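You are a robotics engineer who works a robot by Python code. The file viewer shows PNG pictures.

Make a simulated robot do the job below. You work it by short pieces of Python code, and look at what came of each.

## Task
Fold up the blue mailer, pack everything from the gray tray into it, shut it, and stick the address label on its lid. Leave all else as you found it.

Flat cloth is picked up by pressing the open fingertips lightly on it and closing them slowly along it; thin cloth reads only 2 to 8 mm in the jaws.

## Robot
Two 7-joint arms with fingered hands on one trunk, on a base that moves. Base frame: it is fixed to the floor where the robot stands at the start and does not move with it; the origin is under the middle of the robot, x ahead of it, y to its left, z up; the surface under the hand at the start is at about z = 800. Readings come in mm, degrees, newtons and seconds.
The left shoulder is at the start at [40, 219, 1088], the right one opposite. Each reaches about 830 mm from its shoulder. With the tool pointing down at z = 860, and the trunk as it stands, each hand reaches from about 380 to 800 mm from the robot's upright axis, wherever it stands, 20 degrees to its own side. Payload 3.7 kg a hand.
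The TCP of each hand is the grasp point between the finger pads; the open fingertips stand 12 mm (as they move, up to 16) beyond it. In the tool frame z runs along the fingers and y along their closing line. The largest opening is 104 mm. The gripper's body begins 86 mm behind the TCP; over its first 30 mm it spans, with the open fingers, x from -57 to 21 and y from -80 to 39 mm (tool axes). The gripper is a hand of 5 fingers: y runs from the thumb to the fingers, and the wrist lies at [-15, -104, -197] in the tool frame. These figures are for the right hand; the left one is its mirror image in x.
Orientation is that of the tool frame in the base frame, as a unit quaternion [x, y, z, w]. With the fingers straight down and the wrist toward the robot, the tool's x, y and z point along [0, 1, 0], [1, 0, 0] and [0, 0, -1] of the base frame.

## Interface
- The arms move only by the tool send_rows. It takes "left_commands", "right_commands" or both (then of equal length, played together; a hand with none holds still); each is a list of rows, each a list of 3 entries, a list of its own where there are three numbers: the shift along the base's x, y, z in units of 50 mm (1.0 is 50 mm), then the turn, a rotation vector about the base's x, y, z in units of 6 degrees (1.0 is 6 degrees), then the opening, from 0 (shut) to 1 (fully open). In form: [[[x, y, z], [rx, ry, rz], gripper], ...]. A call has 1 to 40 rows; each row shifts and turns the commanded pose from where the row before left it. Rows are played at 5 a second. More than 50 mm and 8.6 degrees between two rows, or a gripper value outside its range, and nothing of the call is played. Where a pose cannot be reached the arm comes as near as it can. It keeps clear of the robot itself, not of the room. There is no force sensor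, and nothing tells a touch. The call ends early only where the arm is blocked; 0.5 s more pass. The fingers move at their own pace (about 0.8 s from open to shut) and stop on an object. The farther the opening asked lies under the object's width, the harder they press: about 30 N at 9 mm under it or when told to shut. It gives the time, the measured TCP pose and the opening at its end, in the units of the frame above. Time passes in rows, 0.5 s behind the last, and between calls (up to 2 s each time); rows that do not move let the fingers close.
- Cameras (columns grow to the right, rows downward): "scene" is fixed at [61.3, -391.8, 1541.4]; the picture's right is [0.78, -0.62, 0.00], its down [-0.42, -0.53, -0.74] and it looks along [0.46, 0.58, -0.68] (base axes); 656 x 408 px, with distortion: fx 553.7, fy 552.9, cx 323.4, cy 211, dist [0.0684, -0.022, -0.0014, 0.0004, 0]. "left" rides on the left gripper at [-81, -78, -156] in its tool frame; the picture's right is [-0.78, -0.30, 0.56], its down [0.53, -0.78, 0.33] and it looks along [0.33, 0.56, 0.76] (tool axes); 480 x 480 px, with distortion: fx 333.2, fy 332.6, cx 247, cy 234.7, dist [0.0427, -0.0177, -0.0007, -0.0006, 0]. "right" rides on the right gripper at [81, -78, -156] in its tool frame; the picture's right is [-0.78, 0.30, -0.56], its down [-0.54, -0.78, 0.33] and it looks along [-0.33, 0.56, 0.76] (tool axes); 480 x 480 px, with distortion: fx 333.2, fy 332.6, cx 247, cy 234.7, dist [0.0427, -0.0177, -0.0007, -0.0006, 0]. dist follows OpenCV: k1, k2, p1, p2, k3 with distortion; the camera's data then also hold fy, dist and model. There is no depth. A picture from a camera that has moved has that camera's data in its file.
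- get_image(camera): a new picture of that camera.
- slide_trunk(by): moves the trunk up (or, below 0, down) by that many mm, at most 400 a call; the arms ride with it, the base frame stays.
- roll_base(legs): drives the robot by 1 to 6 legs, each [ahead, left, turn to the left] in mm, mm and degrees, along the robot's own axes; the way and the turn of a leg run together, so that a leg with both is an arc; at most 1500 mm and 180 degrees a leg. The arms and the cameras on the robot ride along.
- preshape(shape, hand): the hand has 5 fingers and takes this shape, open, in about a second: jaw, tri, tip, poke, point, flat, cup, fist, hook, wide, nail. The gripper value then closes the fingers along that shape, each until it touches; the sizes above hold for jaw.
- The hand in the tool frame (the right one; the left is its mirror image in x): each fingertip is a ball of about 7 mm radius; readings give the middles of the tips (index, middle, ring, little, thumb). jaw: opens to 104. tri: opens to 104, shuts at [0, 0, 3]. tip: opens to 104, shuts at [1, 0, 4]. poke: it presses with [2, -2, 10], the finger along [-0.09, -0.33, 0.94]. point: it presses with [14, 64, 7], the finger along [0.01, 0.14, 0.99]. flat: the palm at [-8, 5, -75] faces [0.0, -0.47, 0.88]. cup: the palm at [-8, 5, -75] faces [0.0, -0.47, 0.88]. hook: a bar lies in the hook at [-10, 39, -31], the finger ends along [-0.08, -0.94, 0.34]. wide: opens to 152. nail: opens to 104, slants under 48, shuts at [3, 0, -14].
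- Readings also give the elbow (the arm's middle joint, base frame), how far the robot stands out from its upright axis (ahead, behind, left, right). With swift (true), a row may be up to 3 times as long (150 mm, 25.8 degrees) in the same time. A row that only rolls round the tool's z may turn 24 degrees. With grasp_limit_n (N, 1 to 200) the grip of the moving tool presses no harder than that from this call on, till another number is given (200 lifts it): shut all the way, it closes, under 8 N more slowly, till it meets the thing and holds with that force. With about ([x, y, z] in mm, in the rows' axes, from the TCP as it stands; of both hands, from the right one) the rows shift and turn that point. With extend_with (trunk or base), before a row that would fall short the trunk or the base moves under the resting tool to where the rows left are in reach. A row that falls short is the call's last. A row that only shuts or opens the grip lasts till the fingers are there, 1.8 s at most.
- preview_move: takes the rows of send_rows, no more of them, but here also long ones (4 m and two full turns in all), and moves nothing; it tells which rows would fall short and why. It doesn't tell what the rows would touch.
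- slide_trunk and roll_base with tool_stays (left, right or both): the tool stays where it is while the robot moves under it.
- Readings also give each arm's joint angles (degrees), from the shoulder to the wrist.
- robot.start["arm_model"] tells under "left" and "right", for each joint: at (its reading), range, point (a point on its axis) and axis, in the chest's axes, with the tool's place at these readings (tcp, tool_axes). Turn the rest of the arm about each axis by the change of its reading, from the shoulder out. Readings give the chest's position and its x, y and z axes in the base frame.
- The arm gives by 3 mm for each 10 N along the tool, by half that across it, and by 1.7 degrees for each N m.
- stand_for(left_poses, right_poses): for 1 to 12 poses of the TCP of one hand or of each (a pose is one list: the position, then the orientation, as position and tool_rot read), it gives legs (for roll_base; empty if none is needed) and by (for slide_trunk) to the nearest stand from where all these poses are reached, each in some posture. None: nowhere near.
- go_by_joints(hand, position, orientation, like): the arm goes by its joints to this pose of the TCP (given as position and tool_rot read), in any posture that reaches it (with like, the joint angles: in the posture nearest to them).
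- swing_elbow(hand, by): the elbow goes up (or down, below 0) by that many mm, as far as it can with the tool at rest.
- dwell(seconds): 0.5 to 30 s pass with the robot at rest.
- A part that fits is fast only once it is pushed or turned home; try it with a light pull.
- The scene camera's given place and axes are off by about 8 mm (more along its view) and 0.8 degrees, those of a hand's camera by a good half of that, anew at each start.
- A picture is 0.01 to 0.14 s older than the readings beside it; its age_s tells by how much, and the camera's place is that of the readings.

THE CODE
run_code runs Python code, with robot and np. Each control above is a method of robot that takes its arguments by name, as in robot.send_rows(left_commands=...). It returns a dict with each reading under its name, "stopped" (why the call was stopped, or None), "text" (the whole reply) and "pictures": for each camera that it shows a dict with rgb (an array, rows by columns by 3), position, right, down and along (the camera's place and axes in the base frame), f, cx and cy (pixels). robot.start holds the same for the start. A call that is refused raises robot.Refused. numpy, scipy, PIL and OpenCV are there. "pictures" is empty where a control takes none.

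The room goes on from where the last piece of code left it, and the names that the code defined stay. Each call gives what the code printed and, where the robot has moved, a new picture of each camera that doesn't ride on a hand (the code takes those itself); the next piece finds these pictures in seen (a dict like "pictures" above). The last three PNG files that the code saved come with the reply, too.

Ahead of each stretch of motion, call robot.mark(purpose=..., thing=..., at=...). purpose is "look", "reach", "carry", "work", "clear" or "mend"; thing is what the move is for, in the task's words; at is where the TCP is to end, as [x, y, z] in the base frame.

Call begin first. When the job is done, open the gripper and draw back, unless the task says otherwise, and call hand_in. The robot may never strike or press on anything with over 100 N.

Request:
begin()

```text
The code runs in /workdir/runs/start0.
time_s: 0.0
left_position: [498.8, 317.1, 1087.1]
left_tool_rot: [0.707, 0.707, 0.0, 0.0]
left_gripper_width: 103.3
left_shape: jaw
left_fingertips: [[-4.9, 58.2, 3.1], [10.8, 58.9, 4.3], [27.3, 60.0, -0.3], [43.0, 56.8, -19.1], [0.0, -59.5, 1.8]]
left_joint angles: [77.1, 48.9, -29.1, 101.1, 61.7, -111.9, 29.7]
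left_elbow: [253.5, 451.1, 1056.3]
right_position: [468.1, -128.9, 1054.1]
right_tool_rot: [0.707, 0.707, 0.0, 0.0]
right_gripper_width: 103.9
right_shape: jaw
right_fingertips: [[5.6, 57.9, 3.1], [-10.2, 58.7, 3.5], [-27.5, 58.7, -0.2], [-43.7, 57.1, -19.2], [-0.1, -59.1, 2.8]]
right_joint angles: [92.7, 36.6, -59.6, 113.5, -112.5, 107.3, -113.9]
right_elbow: [307.6, -396.5, 1112.1]
trunk travel left (down, up): [-325.0, 146.0]
robot x, y, heading: [1.8, 0.1, -0.1]
stands out: [574.0, 386.0, 531.0, 468.0]
chest position: [2.7, 0.1, 1087.3]
chest axes: [[1.0, 0.0, -0.002], [0.0, 1.0, -0.0007], [0.002, 0.0007, 1.0]]
at 0 s; pictures: scene
```

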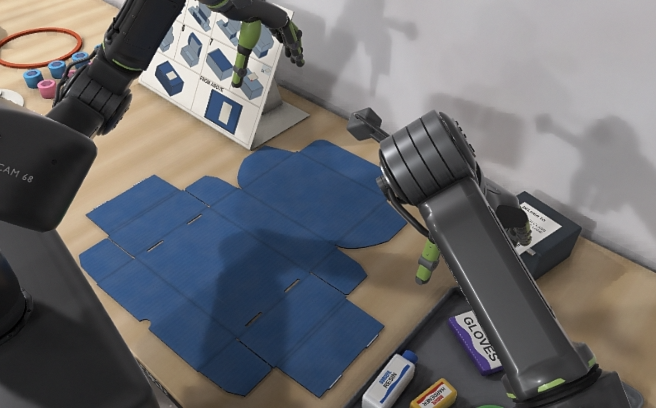

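```python
from PIL import Image
import cv2, json
print(robot.start.keys())
print(robot.start['arm_model'])
def save(p,name,scale=1):
    im=Image.fromarray(p['rgb'])
    if scale!=1: im=im.resize((int(im.width*scale),int(im.height*scale)),Image.LANCZOS)
    im.save(name)
P0={}
for c in ['scene','left','right']:
    r=robot.get_image(camera=c)
    p=r['pictures'][c]; P0[c]=p
    print({k:v for k,v in p.items() if k!='rgb'})
    save(p,f'{c}0.png',2)
```

```text
dict_keys(['stopped', 'text', 'time_s', 'left_position', 'left_tool_rot', 'left_gripper_width', 'left_shape', 'left_fingertips', 'left_joint angles', 'left_elbow', 'right_position', 'right_tool_rot', 'right_gripper_width', 'right_shape', 'right_fingertips', 'right_joint angles', 'right_elbow', 'trunk travel left (down, up)', 'robot x, y, heading', 'stands out', 'chest position', 'chest axes', 'pictures', 'arm_model'])
{'left': {'at': [77.08, 48.87, -29.11, 101.12, 61.7, -111.92, 29.69], 'range': [[-66.0, 170.0], [-23.0, 147.0], [-147.0, 147.0], [2.0, 144.0], [-164.0, 164.0], [-115.0, 115.0], [-172.0, 172.0]], 'point': [[37.9, 149.9, 0.8], [37.9, 218.4, 0.8], [98.9, 290.1, -13.0], [252.3, 450.9, -29.9], [306.1, 421.4, 43.7], [389.1, 329.9, 199.8], [422.4, 329.9, 156.0]], 'axis': [[0.0, -1.0, -0.0007], [0.2217, -0.0007, 0.9751], [-0.6414, -0.7534, 0.1453], [0.5339, -0.5742, -0.6207], [-0.417, 0.4598, -0.784], [-0.3945, -0.8687, -0.2997], [-0.604, -0.0006, 0.797]], 'slides': [False, False, False, False, False, False, False], 'tcp': [494.1, 315.0, 2.9], 'tool_axes': [[-0.0003, 1.0, 0.0005], [1.0, 0.0003, 0.0027], [0.0027, 0.0005, -1.0]]}, 'right': {'at': [92.67, 36.62, -59.61, 113.5, -112.48, 107.28, -113.94], 'range': [[-66.0, 170.0], [-23.0, 147.0], [-147.0, 147.0], [2.0, 144.0], [-164.0, 164.0], [-115.0, 115.0], [-172.0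, 172.0]], 'point': [[37.9, -151.4, 0.6], [37.9, -219.9, 0.5], [114.2, -276.7, 4.2], [302.0, -395.3, 23.3], [332.7, -318.9, 72.5], [358.4, -145.3, 166.3], [391.6, -145.2, 122.5]], 'axis': [[0.0, -1.0, -0.0007], [0.0485, 0.0007, -0.9988], [0.8017, -0.5965, 0.0385], [-0.3433, -0.4066, 0.8466], [0.1292, 0.8724, 0.4714], [-0.7284, 0.406, -0.5519], [0.6041, 0.0006, -0.7969]], 'slides': [False, False, False, False, False, False, False], 'tcp': [463.4, -130.1, -30.6], 'tool_axes': [[-0.0001, 1.0, 0.0006], [1.0, 0.0001, 0.0028], [0.0028, 0.0006, -1.0]]}}
{'position': array([  61.3, -391.8, 1541.4]), 'right': array([ 0.7832, -0.6218,  0.    ]), 'down': array([-0.4215, -0.5309, -0.7352]), 'along': array([ 0.4571,  0.5757, -0.6779]), 'f': 553.7, 'cx': 323.4, 'cy': 211.0, 'fy': 552.9, 'dist': array([ 0.0684, -0.022 , -0.0014,  0.0004,  0.    ]), 'model': 'radial', 'age_s': 0.029}
{'position': array([ 420.5,  235.8, 1242.3]), 'right': array([-0.2968, -0.7769, -0.5554]), 'down': array([-0.7774,  0.5343, -0.332 ]), 'along': array([ 0.5547,  0.3332, -0.7625]), 'f': 333.2, 'cx': 247.0, 'cy': 234.7, 'fy': 332.6, 'dist': array([ 0.0427, -0.0177, -0.0007, -0.0006,  0.    ]), 'model': 'radial', 'age_s': 0.021}
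{'position': array([ 390.2,  -48. , 1211.4]), 'right': array([ 0.2962, -0.776 ,  0.5569]), 'down': array([-0.777 , -0.5348, -0.332 ]), 'along': array([ 0.5555, -0.3344, -0.7613]), 'f': 333.2, 'cx': 247.0, 'cy': 234.7, 'fy': 332.6, 'dist': array([ 0.0427, -0.0177, -0.0007, -0.0006,  0.    ]), 'model': 'radial', 'age_s': 0.034}
at 0 s; pictures: scene0.png, left0.png, right0.png
```

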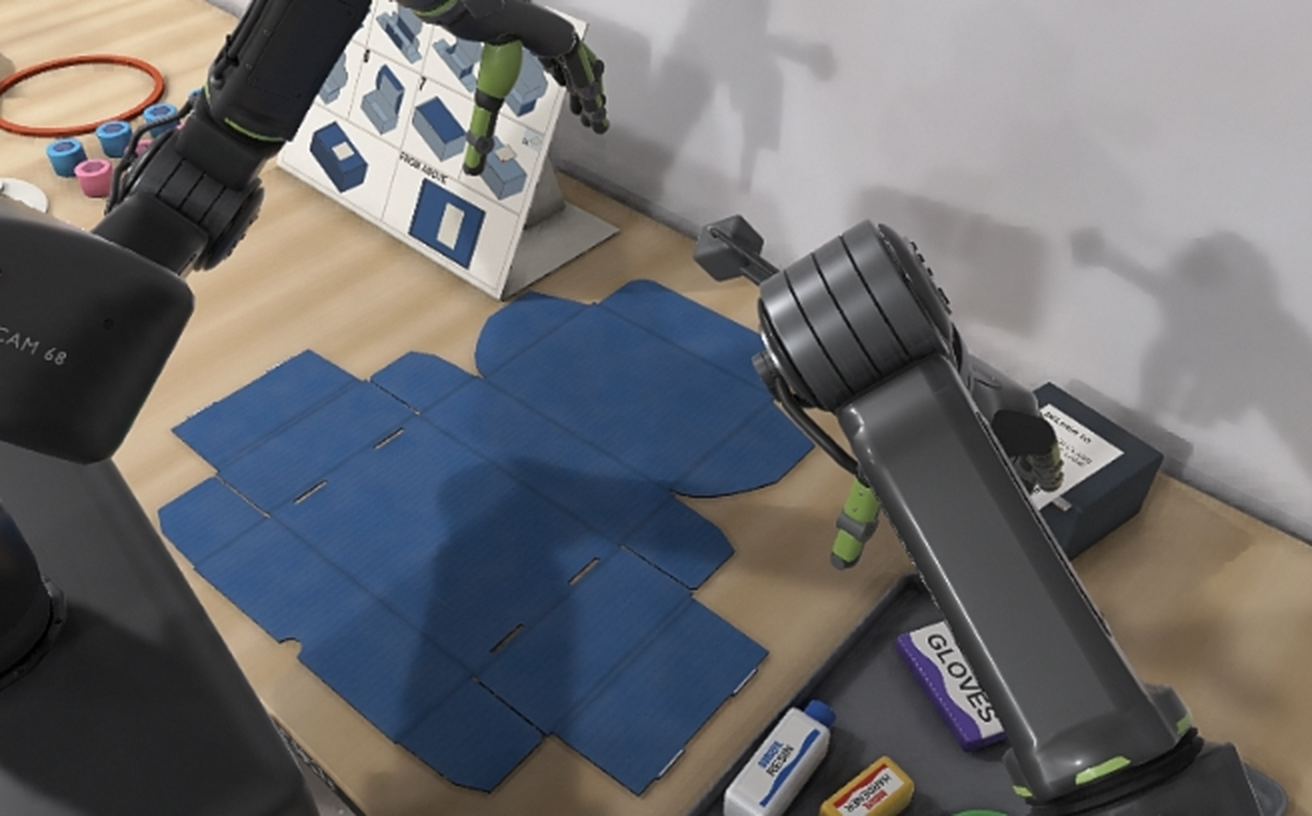

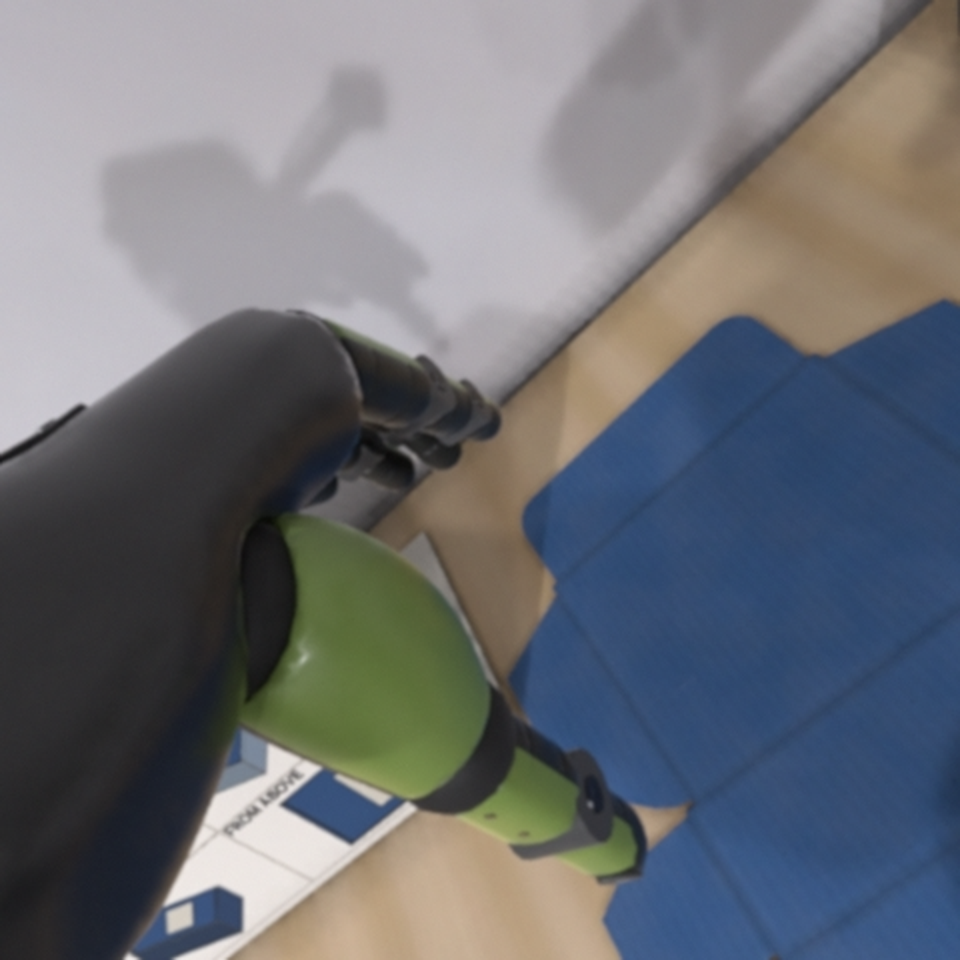

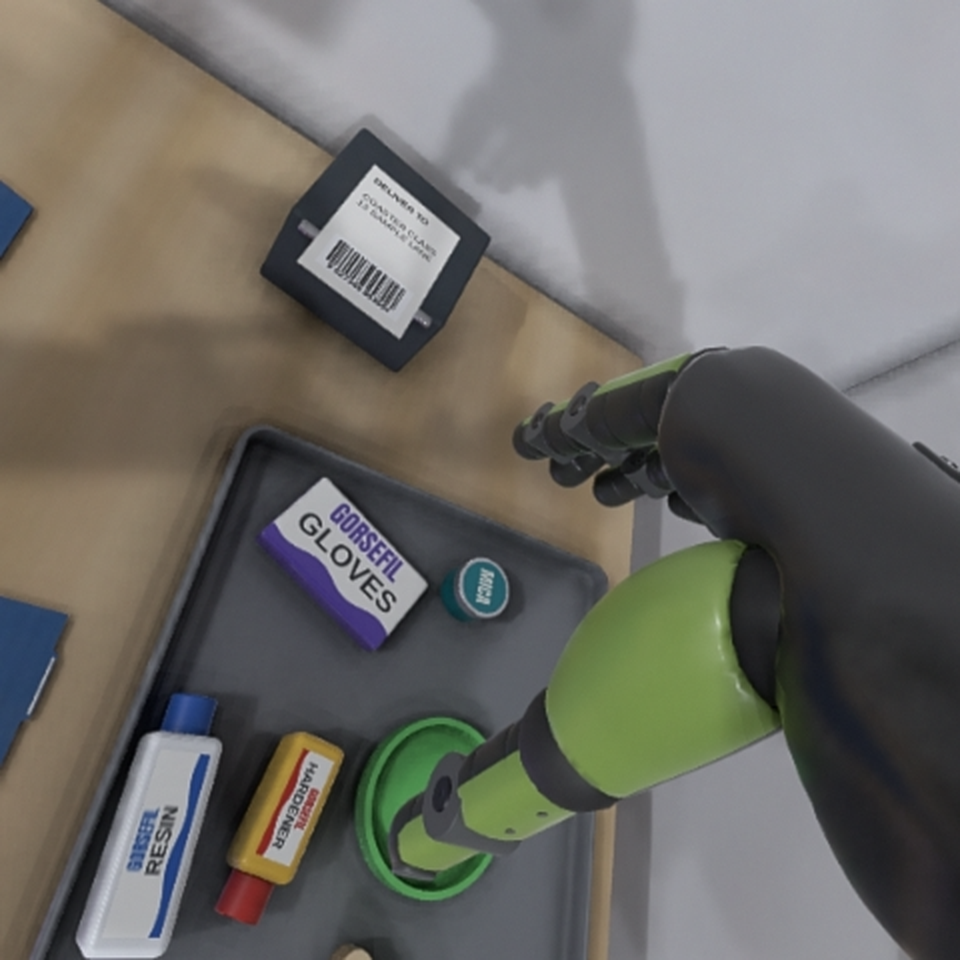

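```python
from scipy.spatial.transform import Rotation as Rot
def proj(p,X):
    X=np.atleast_2d(np.array(X,float)); d=X-p['position']
    x=d@p['right']; y=d@p['down']; z=d@p['along']
    x=x/z;y=y/z
    k1,k2,p1,p2,k3=p['dist']; r2=x*x+y*y
    f=1+k1*r2+k2*r2**2+k3*r2**3
    xd=x*f+2*p1*x*y+p2*(r2+2*x*x); yd=y*f+p1*(r2+2*y*y)+2*p2*x*y
    u=p['f']*xd+p['cx']; v=p['fy']*yd+p['cy']
    bad=(z<=0)|(r2>2.0)
    u[bad]=-1e4;v[bad]=-1e4
    return np.stack([u,v],1)
def ray(p,uv):
    K=np.array([[p['f'],0,p['cx']],[0,p['fy'],p['cy']],[0,0,1]])
    n=cv2.undistortPoints(np.array(uv,float).reshape(-1,1,2),K,np.array(p['dist'])).reshape(-1,2)
    d=n[:,:1]*p['right']+n[:,1:]*p['down']+p['along']
    return d/np.linalg.norm(d,axis=1,keepdims=True)
def onz(p,uv,z):
    d=ray(p,uv); t=(z-p['position'][2])/d[:,2]
    return p['position']+d*t[:,None]
def tri(obs):
    A=np.zeros((3,3));b=np.zeros(3)
    for p,uv in obs:
        d=ray(p,[uv])[0]; M=np.eye(3)-np.outer(d,d); A+=M;b+=M@p['position']
    X=np.linalg.solve(A,b)
    return X,[np.round(proj(p,X)[0]-uv,1) for p,uv in obs]
def ortho(p,z,x0,x1,y0,y1,s=2,grid=50,name=None):
    # image: up = +x, left=+y
    xs=np.arange(x1,x0,-1/s); ys=np.arange(y1,y0,-1/s)
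    X,Y=np.meshgrid(xs,ys,indexing='ij')
    uv=proj(p,np.stack([X.ravel(),Y.ravel(),np.full(X.size,z)],1)).reshape(X.shape+(2,)).astype(np.float32)
    im=cv2.remap(p['rgb'],uv[...,0],uv[...,1],cv2.INTER_CUBIC)
    im=np.ascontiguousarray(im)
    if grid:
        for x in range(int(np.ceil(x0/grid))*grid,int(x1)+1,grid):
            r=int((x1-x)*s); cv2.putText(im,str(x),(2,r+4),cv2.FONT_HERSHEY_SIMPLEX,0.45,(255,255,0),1)
            for y in range(int(np.ceil(y0/grid))*grid,int(y1)+1,grid):
                c=int((y1-y)*s); cv2.drawMarker(im,(c,r),(255,255,0),cv2.MARKER_CROSS,7,1)
        for y in range(int(np.ceil(y0/grid))*grid,int(y1)+1,grid):
            c=int((y1-y)*s); cv2.putText(im,str(y),(c-14,12),cv2.FONT_HERSHEY_SIMPLEX,0.45,(255,255,0),1)
    if name: Image.fromarray(im).save(name)
    return im
def crop(p,u0,v0,u1,v1,s,name,gamma=1.0):
    a=p['rgb'][v0:v1,u0:u1]
    if gamma!=1: a=(255*(a/255.)**gamma).astype(np.uint8)
    im=Image.fromarray(a).resize((int((u1-u0)*s),int((v1-v0)*s)),Image.BICUBIC); im.save(name); return np.array(im)
ortho(P0['scene'],800,200,900,-300,500,1.6,name='o1.png')
crop(P0['scene'],130,0,320,160,6,'sheet.png')
ortho(P0['right'],800,200,900,-600,100,1.6,name='o2.png');
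```

```text
at 0 s; pictures: o1.png, sheet.png, o2.png
```

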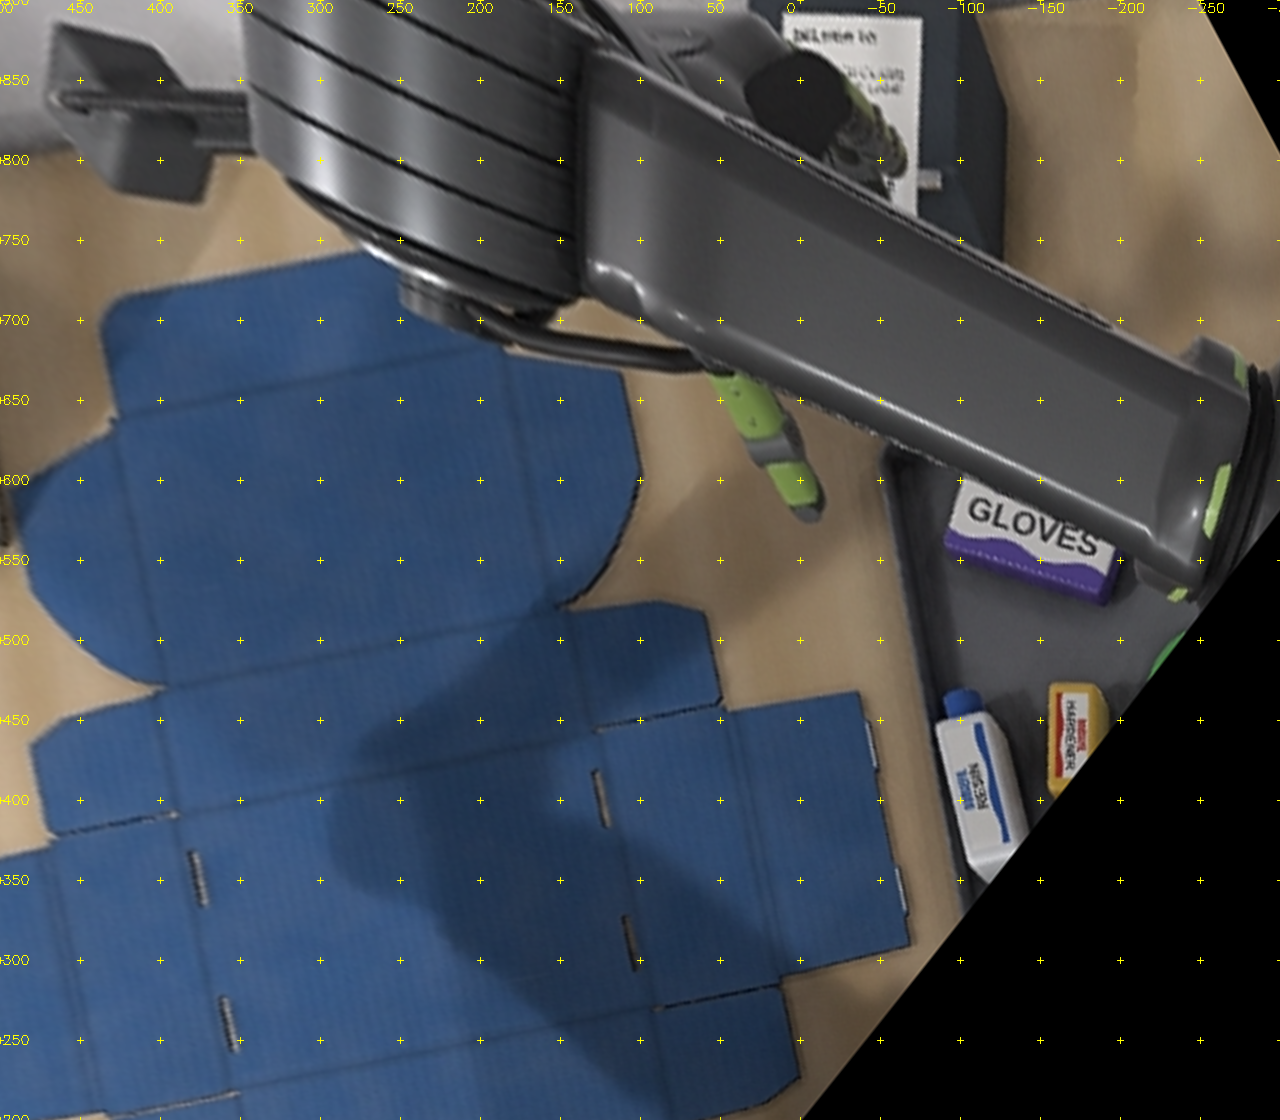

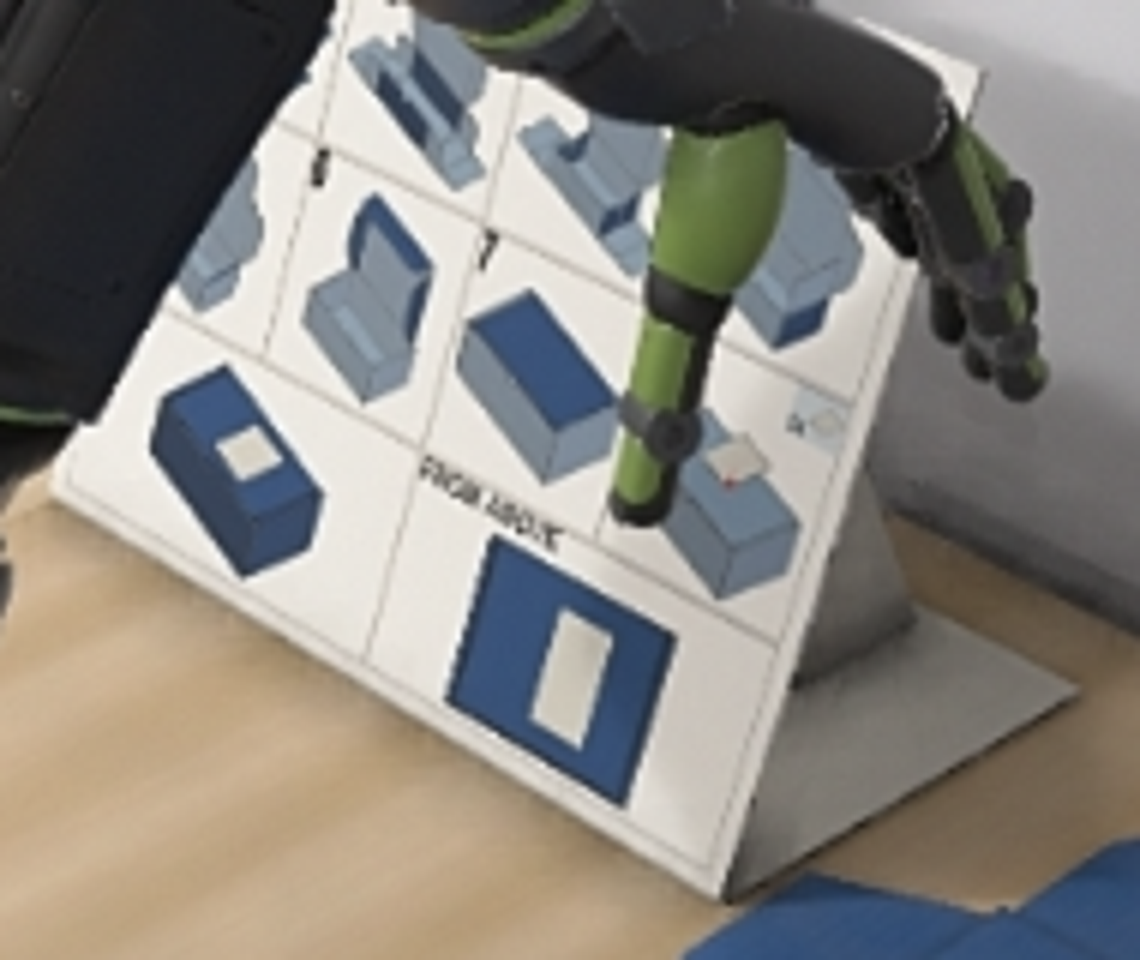

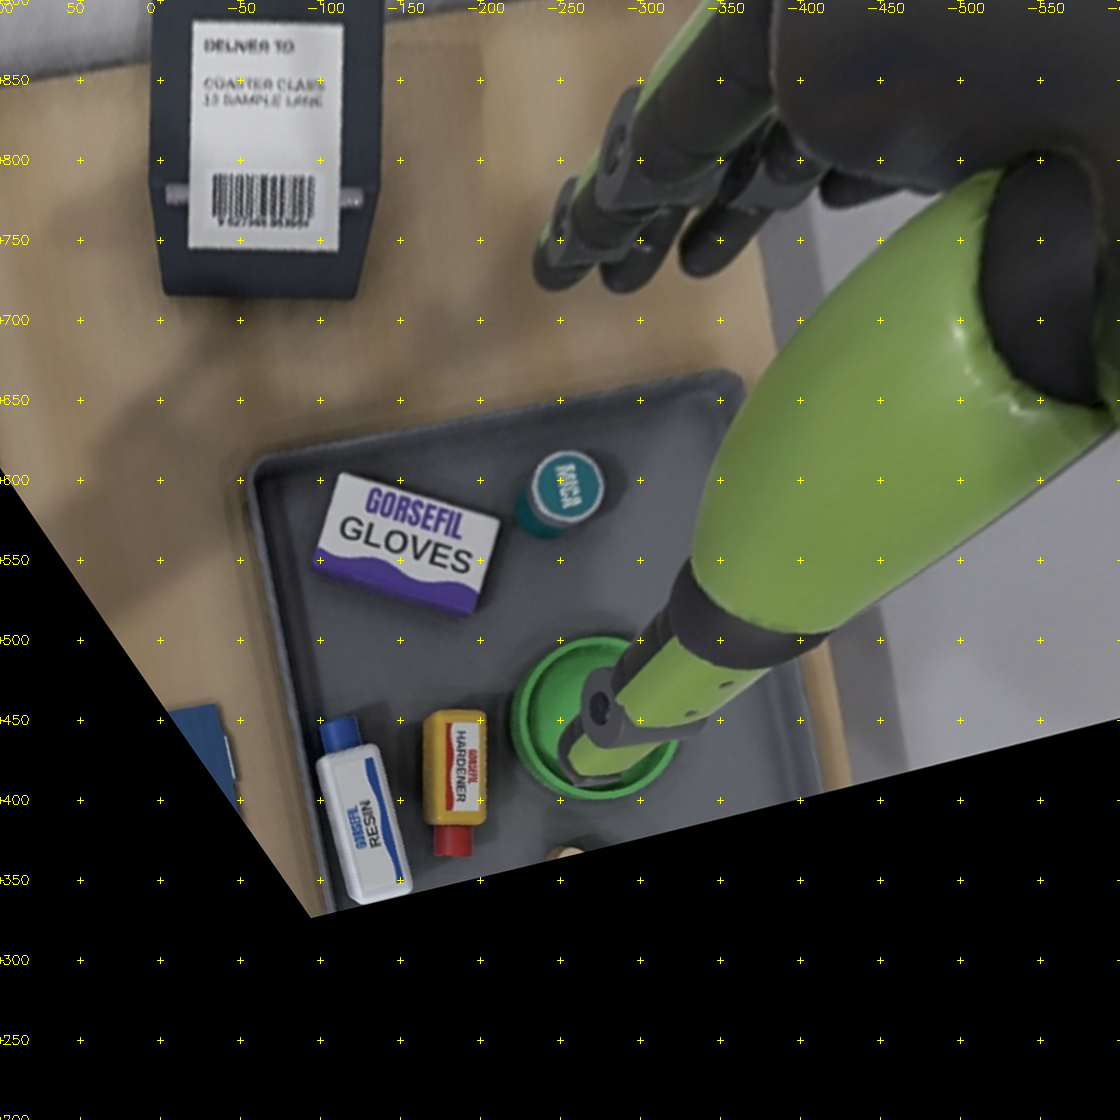

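```python
ortho(P0['scene'],800,80,830,-120,600,1.8,name='o1.png')
ortho(P0['left'],800,350,900,0,650,1.8,name='o2.png')
crop(P0['scene'],60,120,420,408,4,'c1.png',0.75);
```

```text
at 0 s; pictures: o1.png, o2.png, c1.png
```

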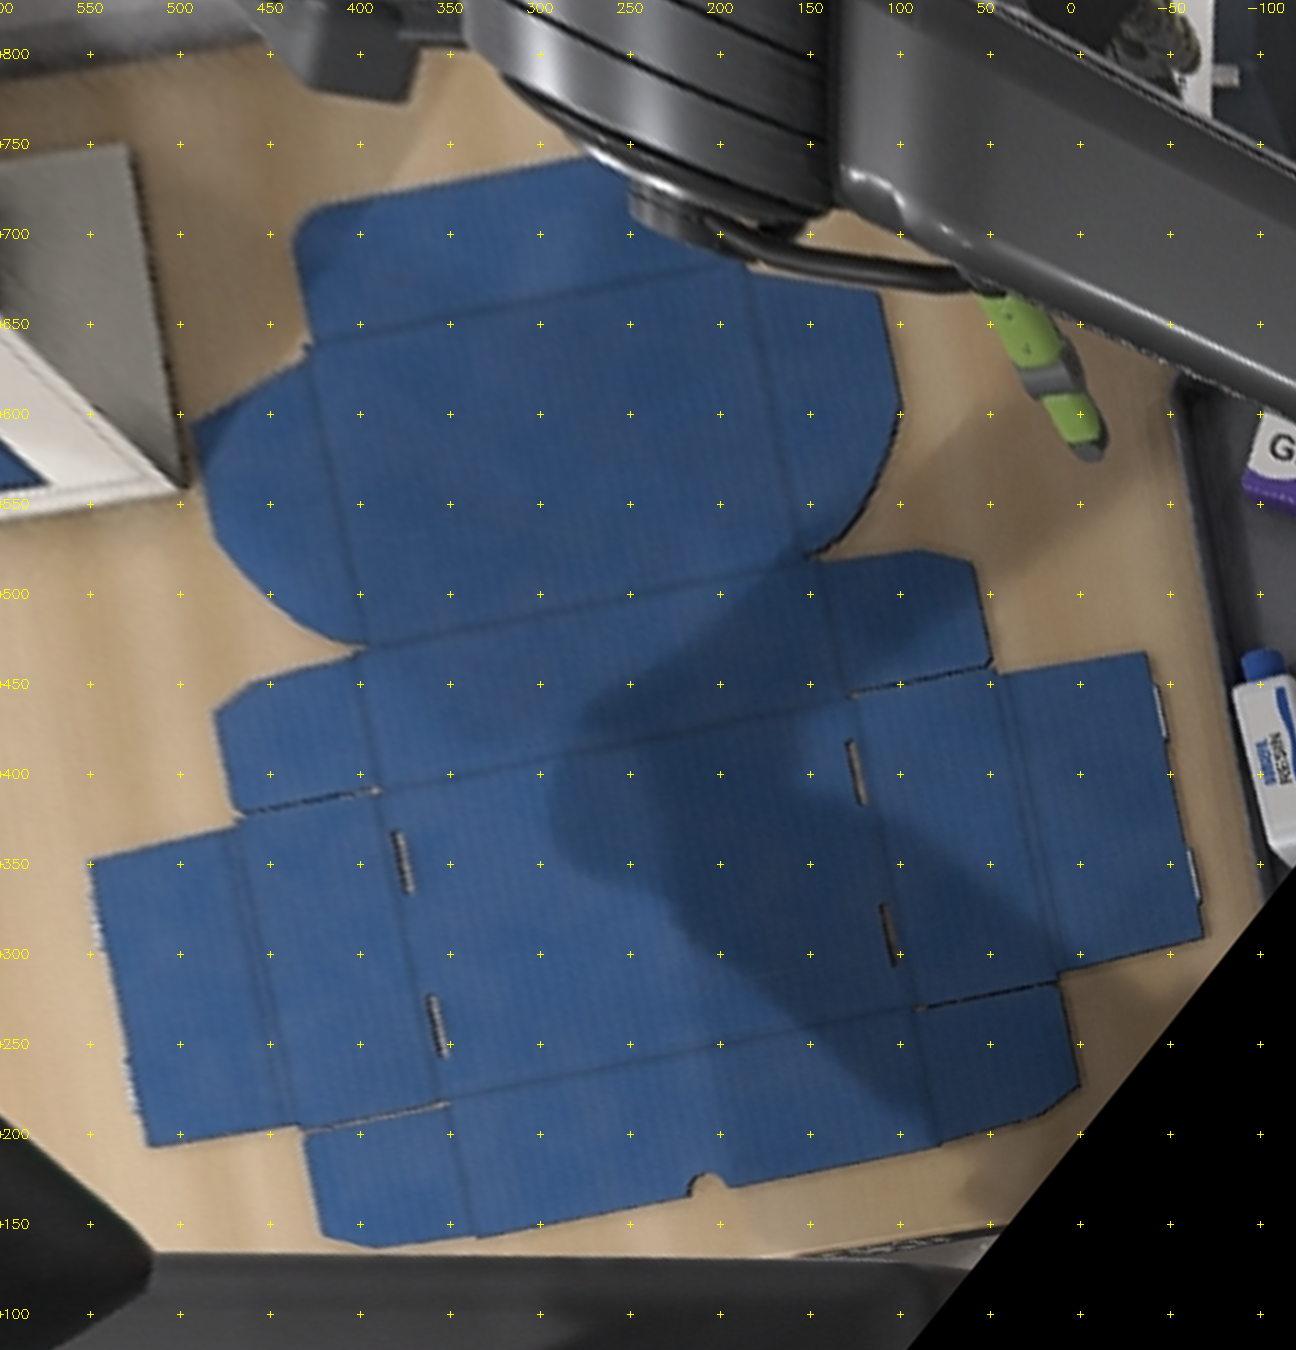

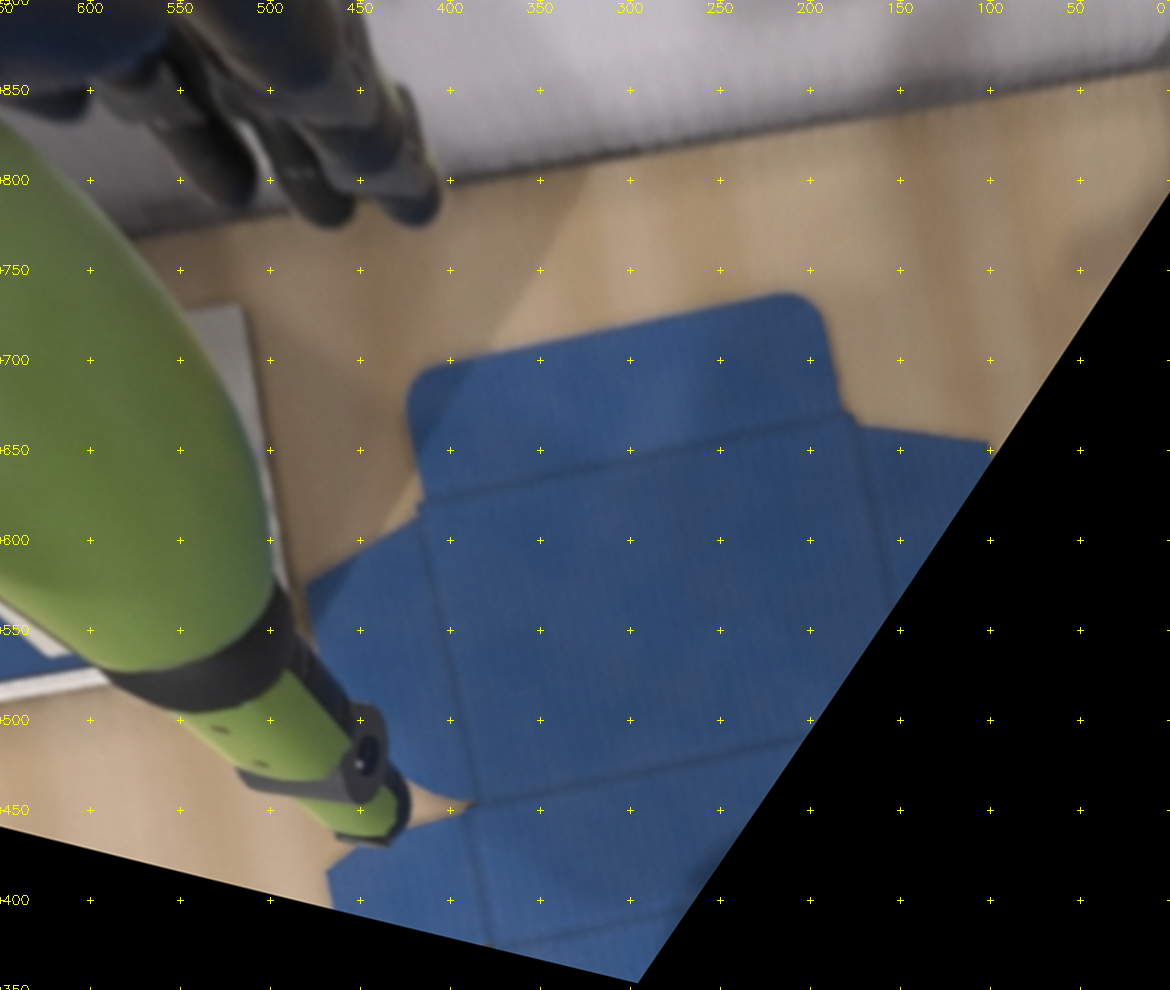

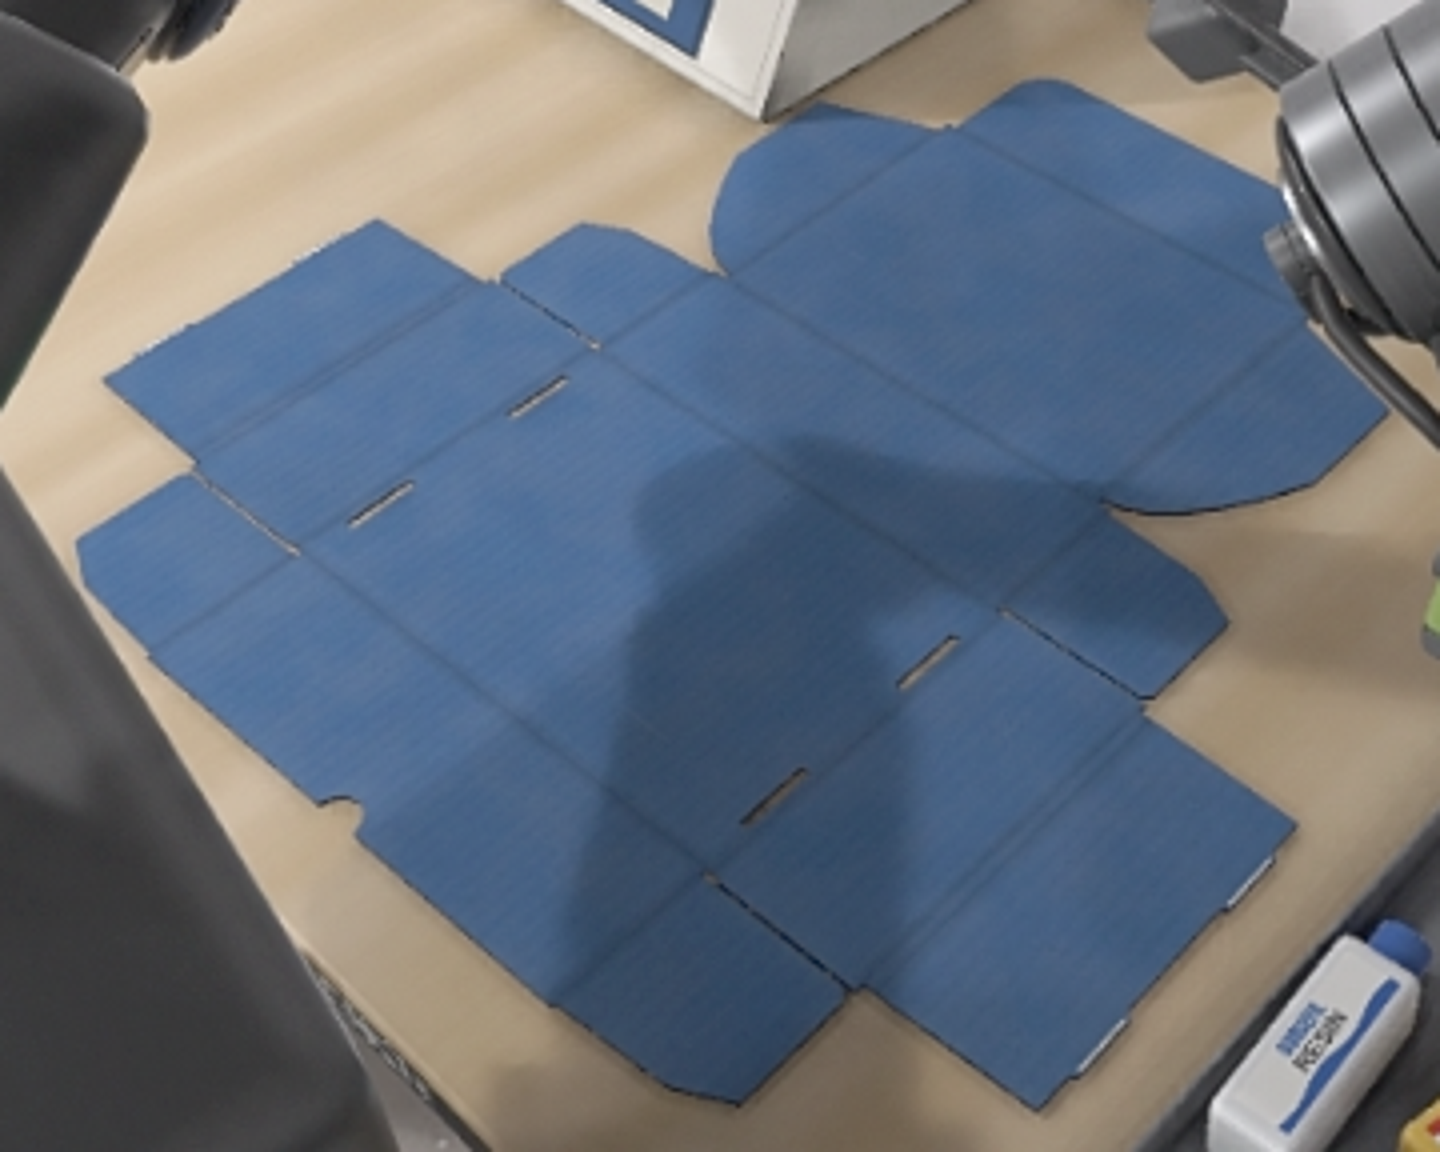

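```python
def avg(cam,n=6):
    ps=[robot.get_image(camera=cam)['pictures'][cam] for i in range(n)]
    p=dict(ps[-1]); p['rgb']=np.mean([q['rgb'] for q in ps],0).astype(np.uint8); return p
for c in ['scene','left','right']: P0[c]=avg(c,4)
def cpx(X,Y,u0,v0,s): return np.array([(X+0.5)/s-0.5+u0,(Y+0.5)/s-0.5+v0])
S=P0['scene']
sp=lambda X,Y: cpx(X,Y,60,120,4)
lp=lambda X,Y: cpx(X,Y,0,0,2)
for nm,a,b in [('lidFL',sp(948,126),lp(555,588)),('flapL',sp(822,104),lp(509,680)),('lidBL',sp(725,276),lp(694,804)),('earBL',sp(582,223),lp(604,918)),('lidFR',sp(1312,322),lp(822,356)),('flapR',sp(1388,412),lp(944,299))]:
    print(nm,tri([(S,a),(P0['left'],b)]))
for nm,a,b in [('sideRB',sp(1297,825),lp(68,615)),('flapR',sp(1388,412),lp(34,212))]:
    print(nm,tri([(S,a),(P0['right'],b)]))
print(tri([(P0['left'],lp(944,299)),(P0['right'],lp(34,212))]))
pts={'bFL':(298,552),'bBL':(598,346),'bBR':(1003,611),'bFR':(710,879),'sLF':(104,380),'sLB':(377,219),'sRF':(1038,1110),'sRB':(1297,825),
'eFL1':(190,473),'eFL2':(77,541),'eFL3':(82,583),'eFL4':(150,657),'eFR1':(848,993),'eFR2':(740,1106),'eFR3':(668,1089),'eFR4':(553,1004),
'eBL1':(501,274),'eBL2':(582,223),'eBL3':(630,229),'eBL4':(720,273),'eBR1':(1152,699),'eBR2':(1229,623),'eBR3':(1197,574),'eBR4':(1110,510),
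'fL1':(822,104),'fL2':(738,156),'fR1':(1388,412),'fR2':(1314,485),'lL':(948,126),'lR':(1312,322)}
W={k:onz(S,[sp(*v)],803)[0] for k,v in pts.items()}
c=(W['bFL']+W['bBL']+W['bBR']+W['bFR'])/4
uL=(W['bFL']+W['bBL']-W['bBR']-W['bFR']);uL/=np.linalg.norm(uL); vF=np.array([uL[1],-uL[0],0])
print(c,np.degrees(np.arctan2(vF[1],vF[0])))
for k in W: print(k,np.round([(W[k]-c)@vF,(W[k]-c)@uL],1))
crop(S,170,300,400,408,6,'c1.png',0.7)
crop(P0['right'],0,280,120,420,7,'c2.png',0.7)
crop(P0['left'],240,130,480,480,3.5,'c3.png',0.7);
```

```text
lidFL (array([614.02992201, 406.25517494, 822.13576675]), [array([-2.5,  0.9]), array([-0.3, -4. ])])
flapL (array([569.31493107, 461.92256205, 826.60143563]), [array([-2.8,  0.3]), array([ 0.5, -4.5])])
lidBL (array([454.56331537, 374.99986316, 823.13509991]), [array([-2., -0.]), array([ 0.4, -3.7])])
earBL (array([418.88974821, 450.95882234, 827.4497787 ]), [array([-1.4, -0.3]), array([ 0.8, -2.8])])
lidFR (array([666.71789704, 173.91677999, 810.31596258]), [array([-2.4,  1.8]), array([-1.4, -4.2])])
flapR (array([652.2845204 , 103.84108783, 811.56671028]), [array([-1.5,  1.2]), array([-1. , -2.8])])
sideRB (array([462.20660728, -36.67607362, 804.84310895]), [array([-2.1,  0.1]), array([ 3.9, -1.4])])
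flapR (array([652.55365037, 106.23158307, 810.44522266]), [array([-2.4,  0.9]), array([ 4.3, -1.4])])
(array([645.89713679, 106.3948885 , 814.51257439]), [array([0.3, 0.5]), array([ 0.5, -0.4])])
[329.68313064 236.95476203 803.        ] 11.125157288204594
bFL [-88.9 131.9]
bBL [ 88.9 135.6]
bBR [  88.9 -131.7]
bFR [ -88.9 -135.7]
sLF [-81.1 296.7]
sLB [ 80.  299.4]
sRF [ -79.4 -297.1]
sRB [  80.7 -295.9]
eFL1 [-91.1 211.1]
eFL2 [-147.9  212. ]
eFL3 [-160.3  187.9]
eFL4 [-165.2  128.5]
eFR1 [ -89.9 -212.1]
eFR2 [-147.4 -214.5]
eFR3 [-159.5 -189.8]
eFR4 [-163.9 -131.5]
eBL1 [ 93.3 215.1]
eBL2 [147.6 215.7]
eBL3 [160.6 192.8]
eBL4 [166.6 130.8]
eBR1 [  93. -212.]
eBR2 [ 147.7 -211.3]
eBR3 [ 161.3 -183.2]
eBR4 [ 166.6 -128.7]
fL1 [305.3 194.9]
fL2 [241.2 195.8]
fR1 [ 303.4 -189. ]
fR2 [ 240.4 -190.5]
lL [336.1 127.1]
lR [ 333.  -123.2]
at 0 s; pictures: c1.png, c2.png, c3.png
```

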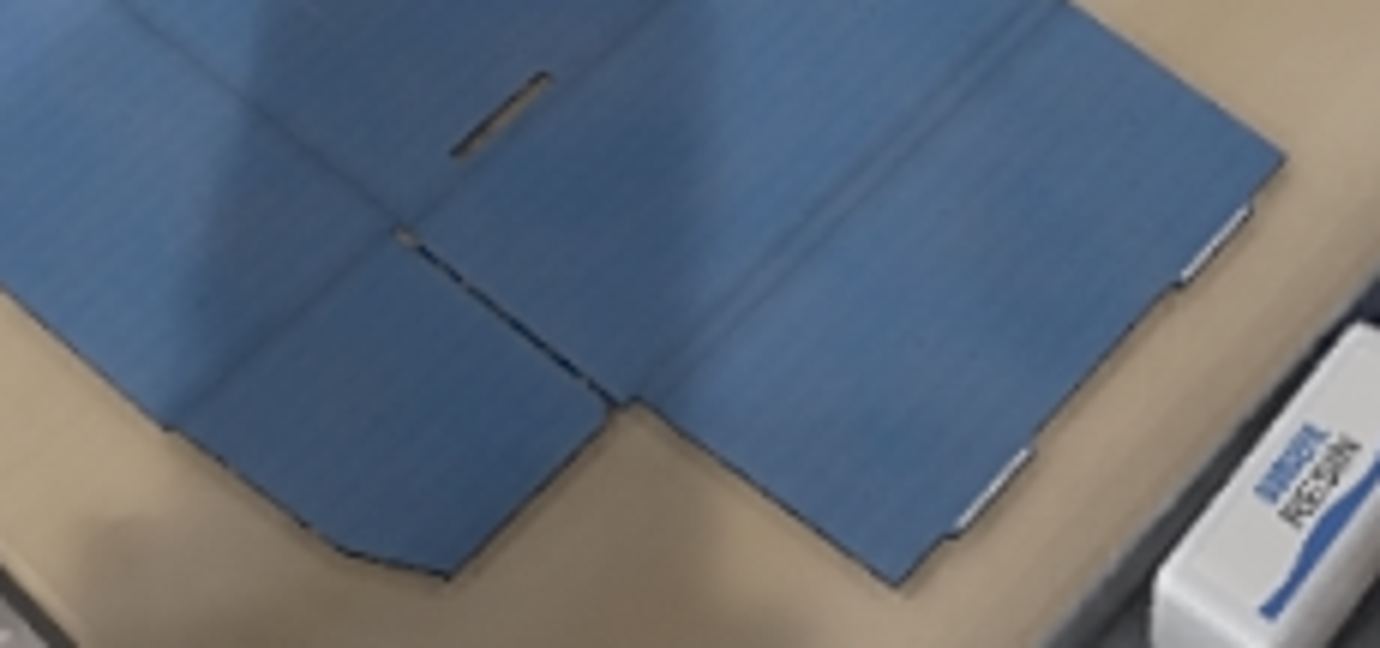

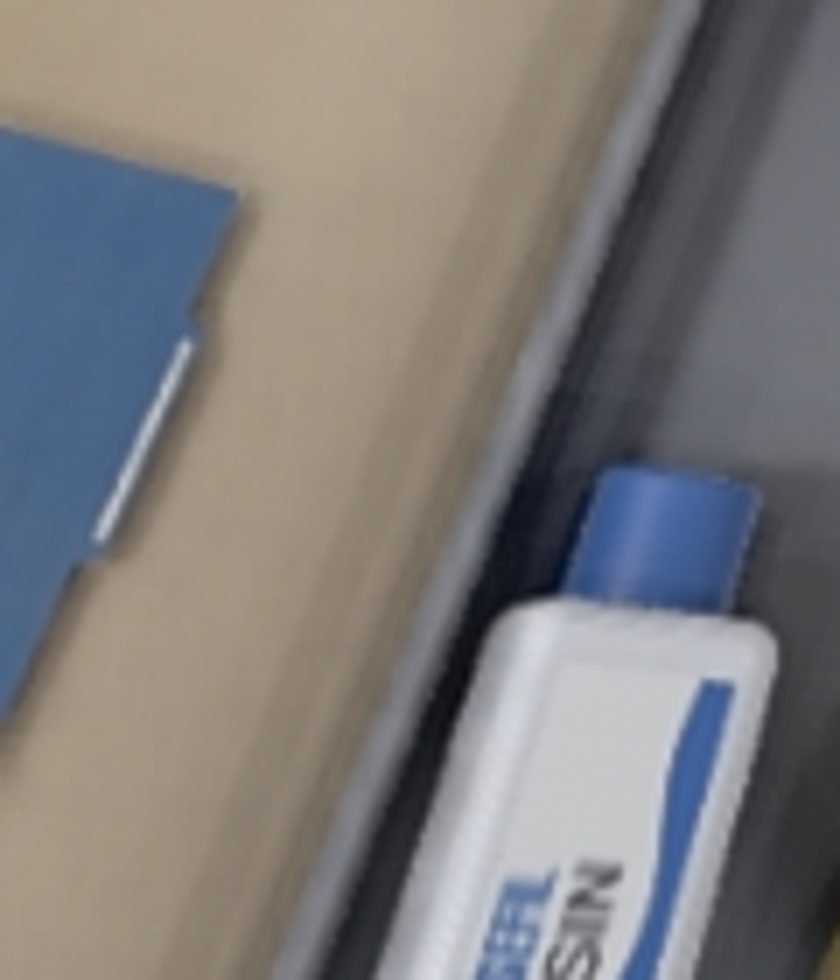

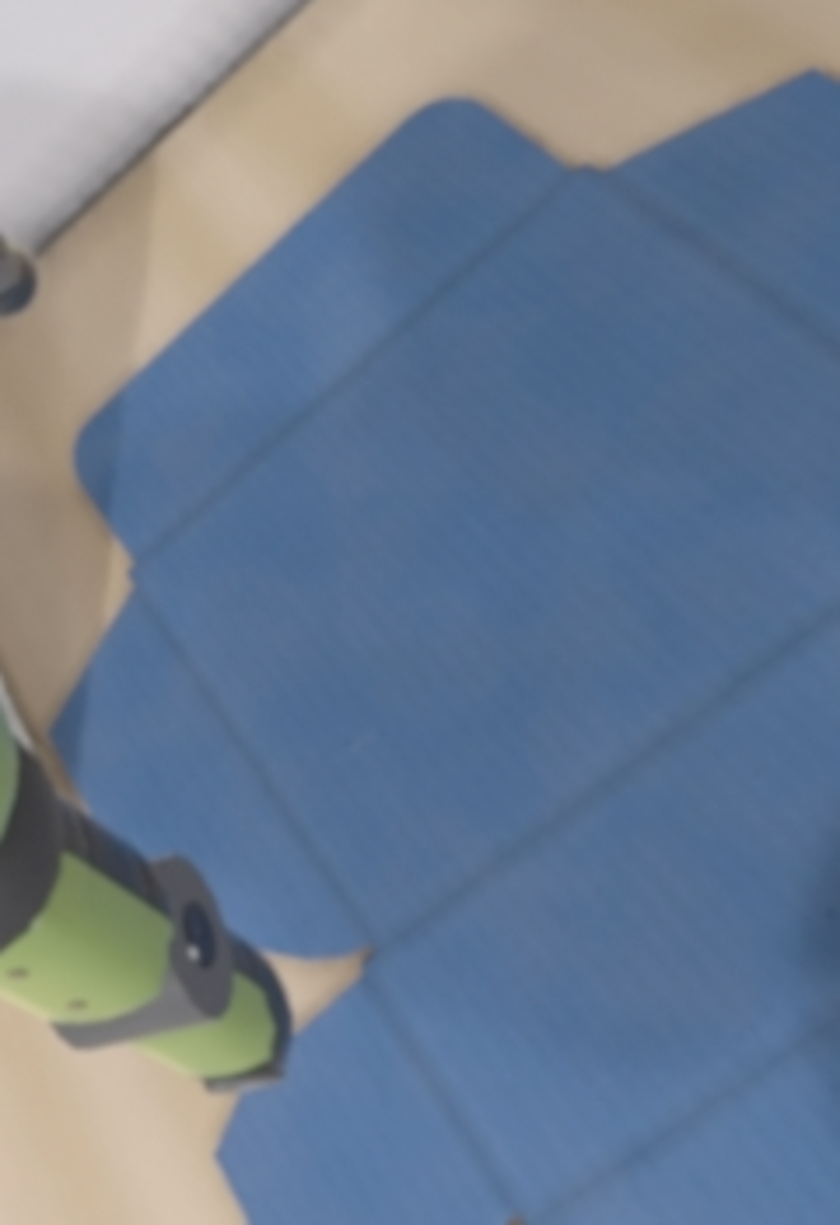

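```python
ST=dict(robot.start)
def upd(r):
    for k,v in r.items():
        if k not in('pictures','text'): ST[k]=v
    return r
def pose(h,st=None):
    st=st or ST
    return np.array(st[h+'_position'],float),Rot.from_quat(st[h+'_tool_rot'])
def tips(h,st=None):
    st=st or ST
    p,R=pose(h,st); return p+R.apply(np.array(st[h+'_fingertips']))
def overlay(p,pts,box,s,name,r=7,gamma=0.7,lines=None):
    im=crop(p,*box,s,name,gamma); im=np.ascontiguousarray(im)
    f=lambda X:(proj(p,X)-np.array(box[:2])+0.5)*s-0.5
    for X in pts:
        uv=f(X)[0]; d=(np.array(X)-p['position'])@p['along']
        cv2.circle(im,(int(uv[0]),int(uv[1])),max(1,int(r*p['f']/d*s)),(255,0,0),1)
    for L in (lines or []):
        uv=f(np.array(L))
        if np.all(np.abs(uv)<9000): cv2.polylines(im,[np.round(uv).astype(np.int32)],False,(255,255,0),1,cv2.LINE_AA)
    Image.fromarray(im).save(name); return im
a=overlay(S,tips('left'),(210,10,330,110),6,'a.png'); b=overlay(S,tips('right'),(400,200,550,300),6,'a.png')
Image.fromarray(np.hstack([a,b])).save('a.png')
overlay(P0['left'],tips('left'),(120,150,360,480),3.5,'b.png')
overlay(P0['right'],tips('right'),(160,160,400,480),3.5,'c.png')
AM=robot.start['arm_model']
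def fk(h,q,full=False):
    m=AM[h]; R=np.eye(3); t=np.zeros(3); P=[]
    for i in range(7):
        a=np.array(m['axis'][i]); a=a/np.linalg.norm(a); pt=np.array(m['point'][i])
        P.append(R@pt+t)
        Ri=Rot.from_rotvec(a*np.radians(q[i]-m['at'][i])).as_matrix()
        t=t+R@(pt-Ri@pt); R=R@Ri
    p=R@np.array(m['tcp'])+t; Rt=R@np.array(m['tool_axes']).T
    return (p,Rt,P) if full else (p,Rt)
for h in ['left','right']:
    p,R,P=fk(h,AM[h]['at'],True); print(np.linalg.norm(P[3]-P[1]),np.linalg.norm(P[5]-P[3]),R.T@(P[5]-p))
```

```text
317.7516325685833 293.4575437776307 [  15.02995 -104.4639  -197.17605]
317.8581601909884 293.47906228554024 [ -15.07136 -104.4502  -197.20312]
at 0 s; pictures: a.png, b.png, c.png
```

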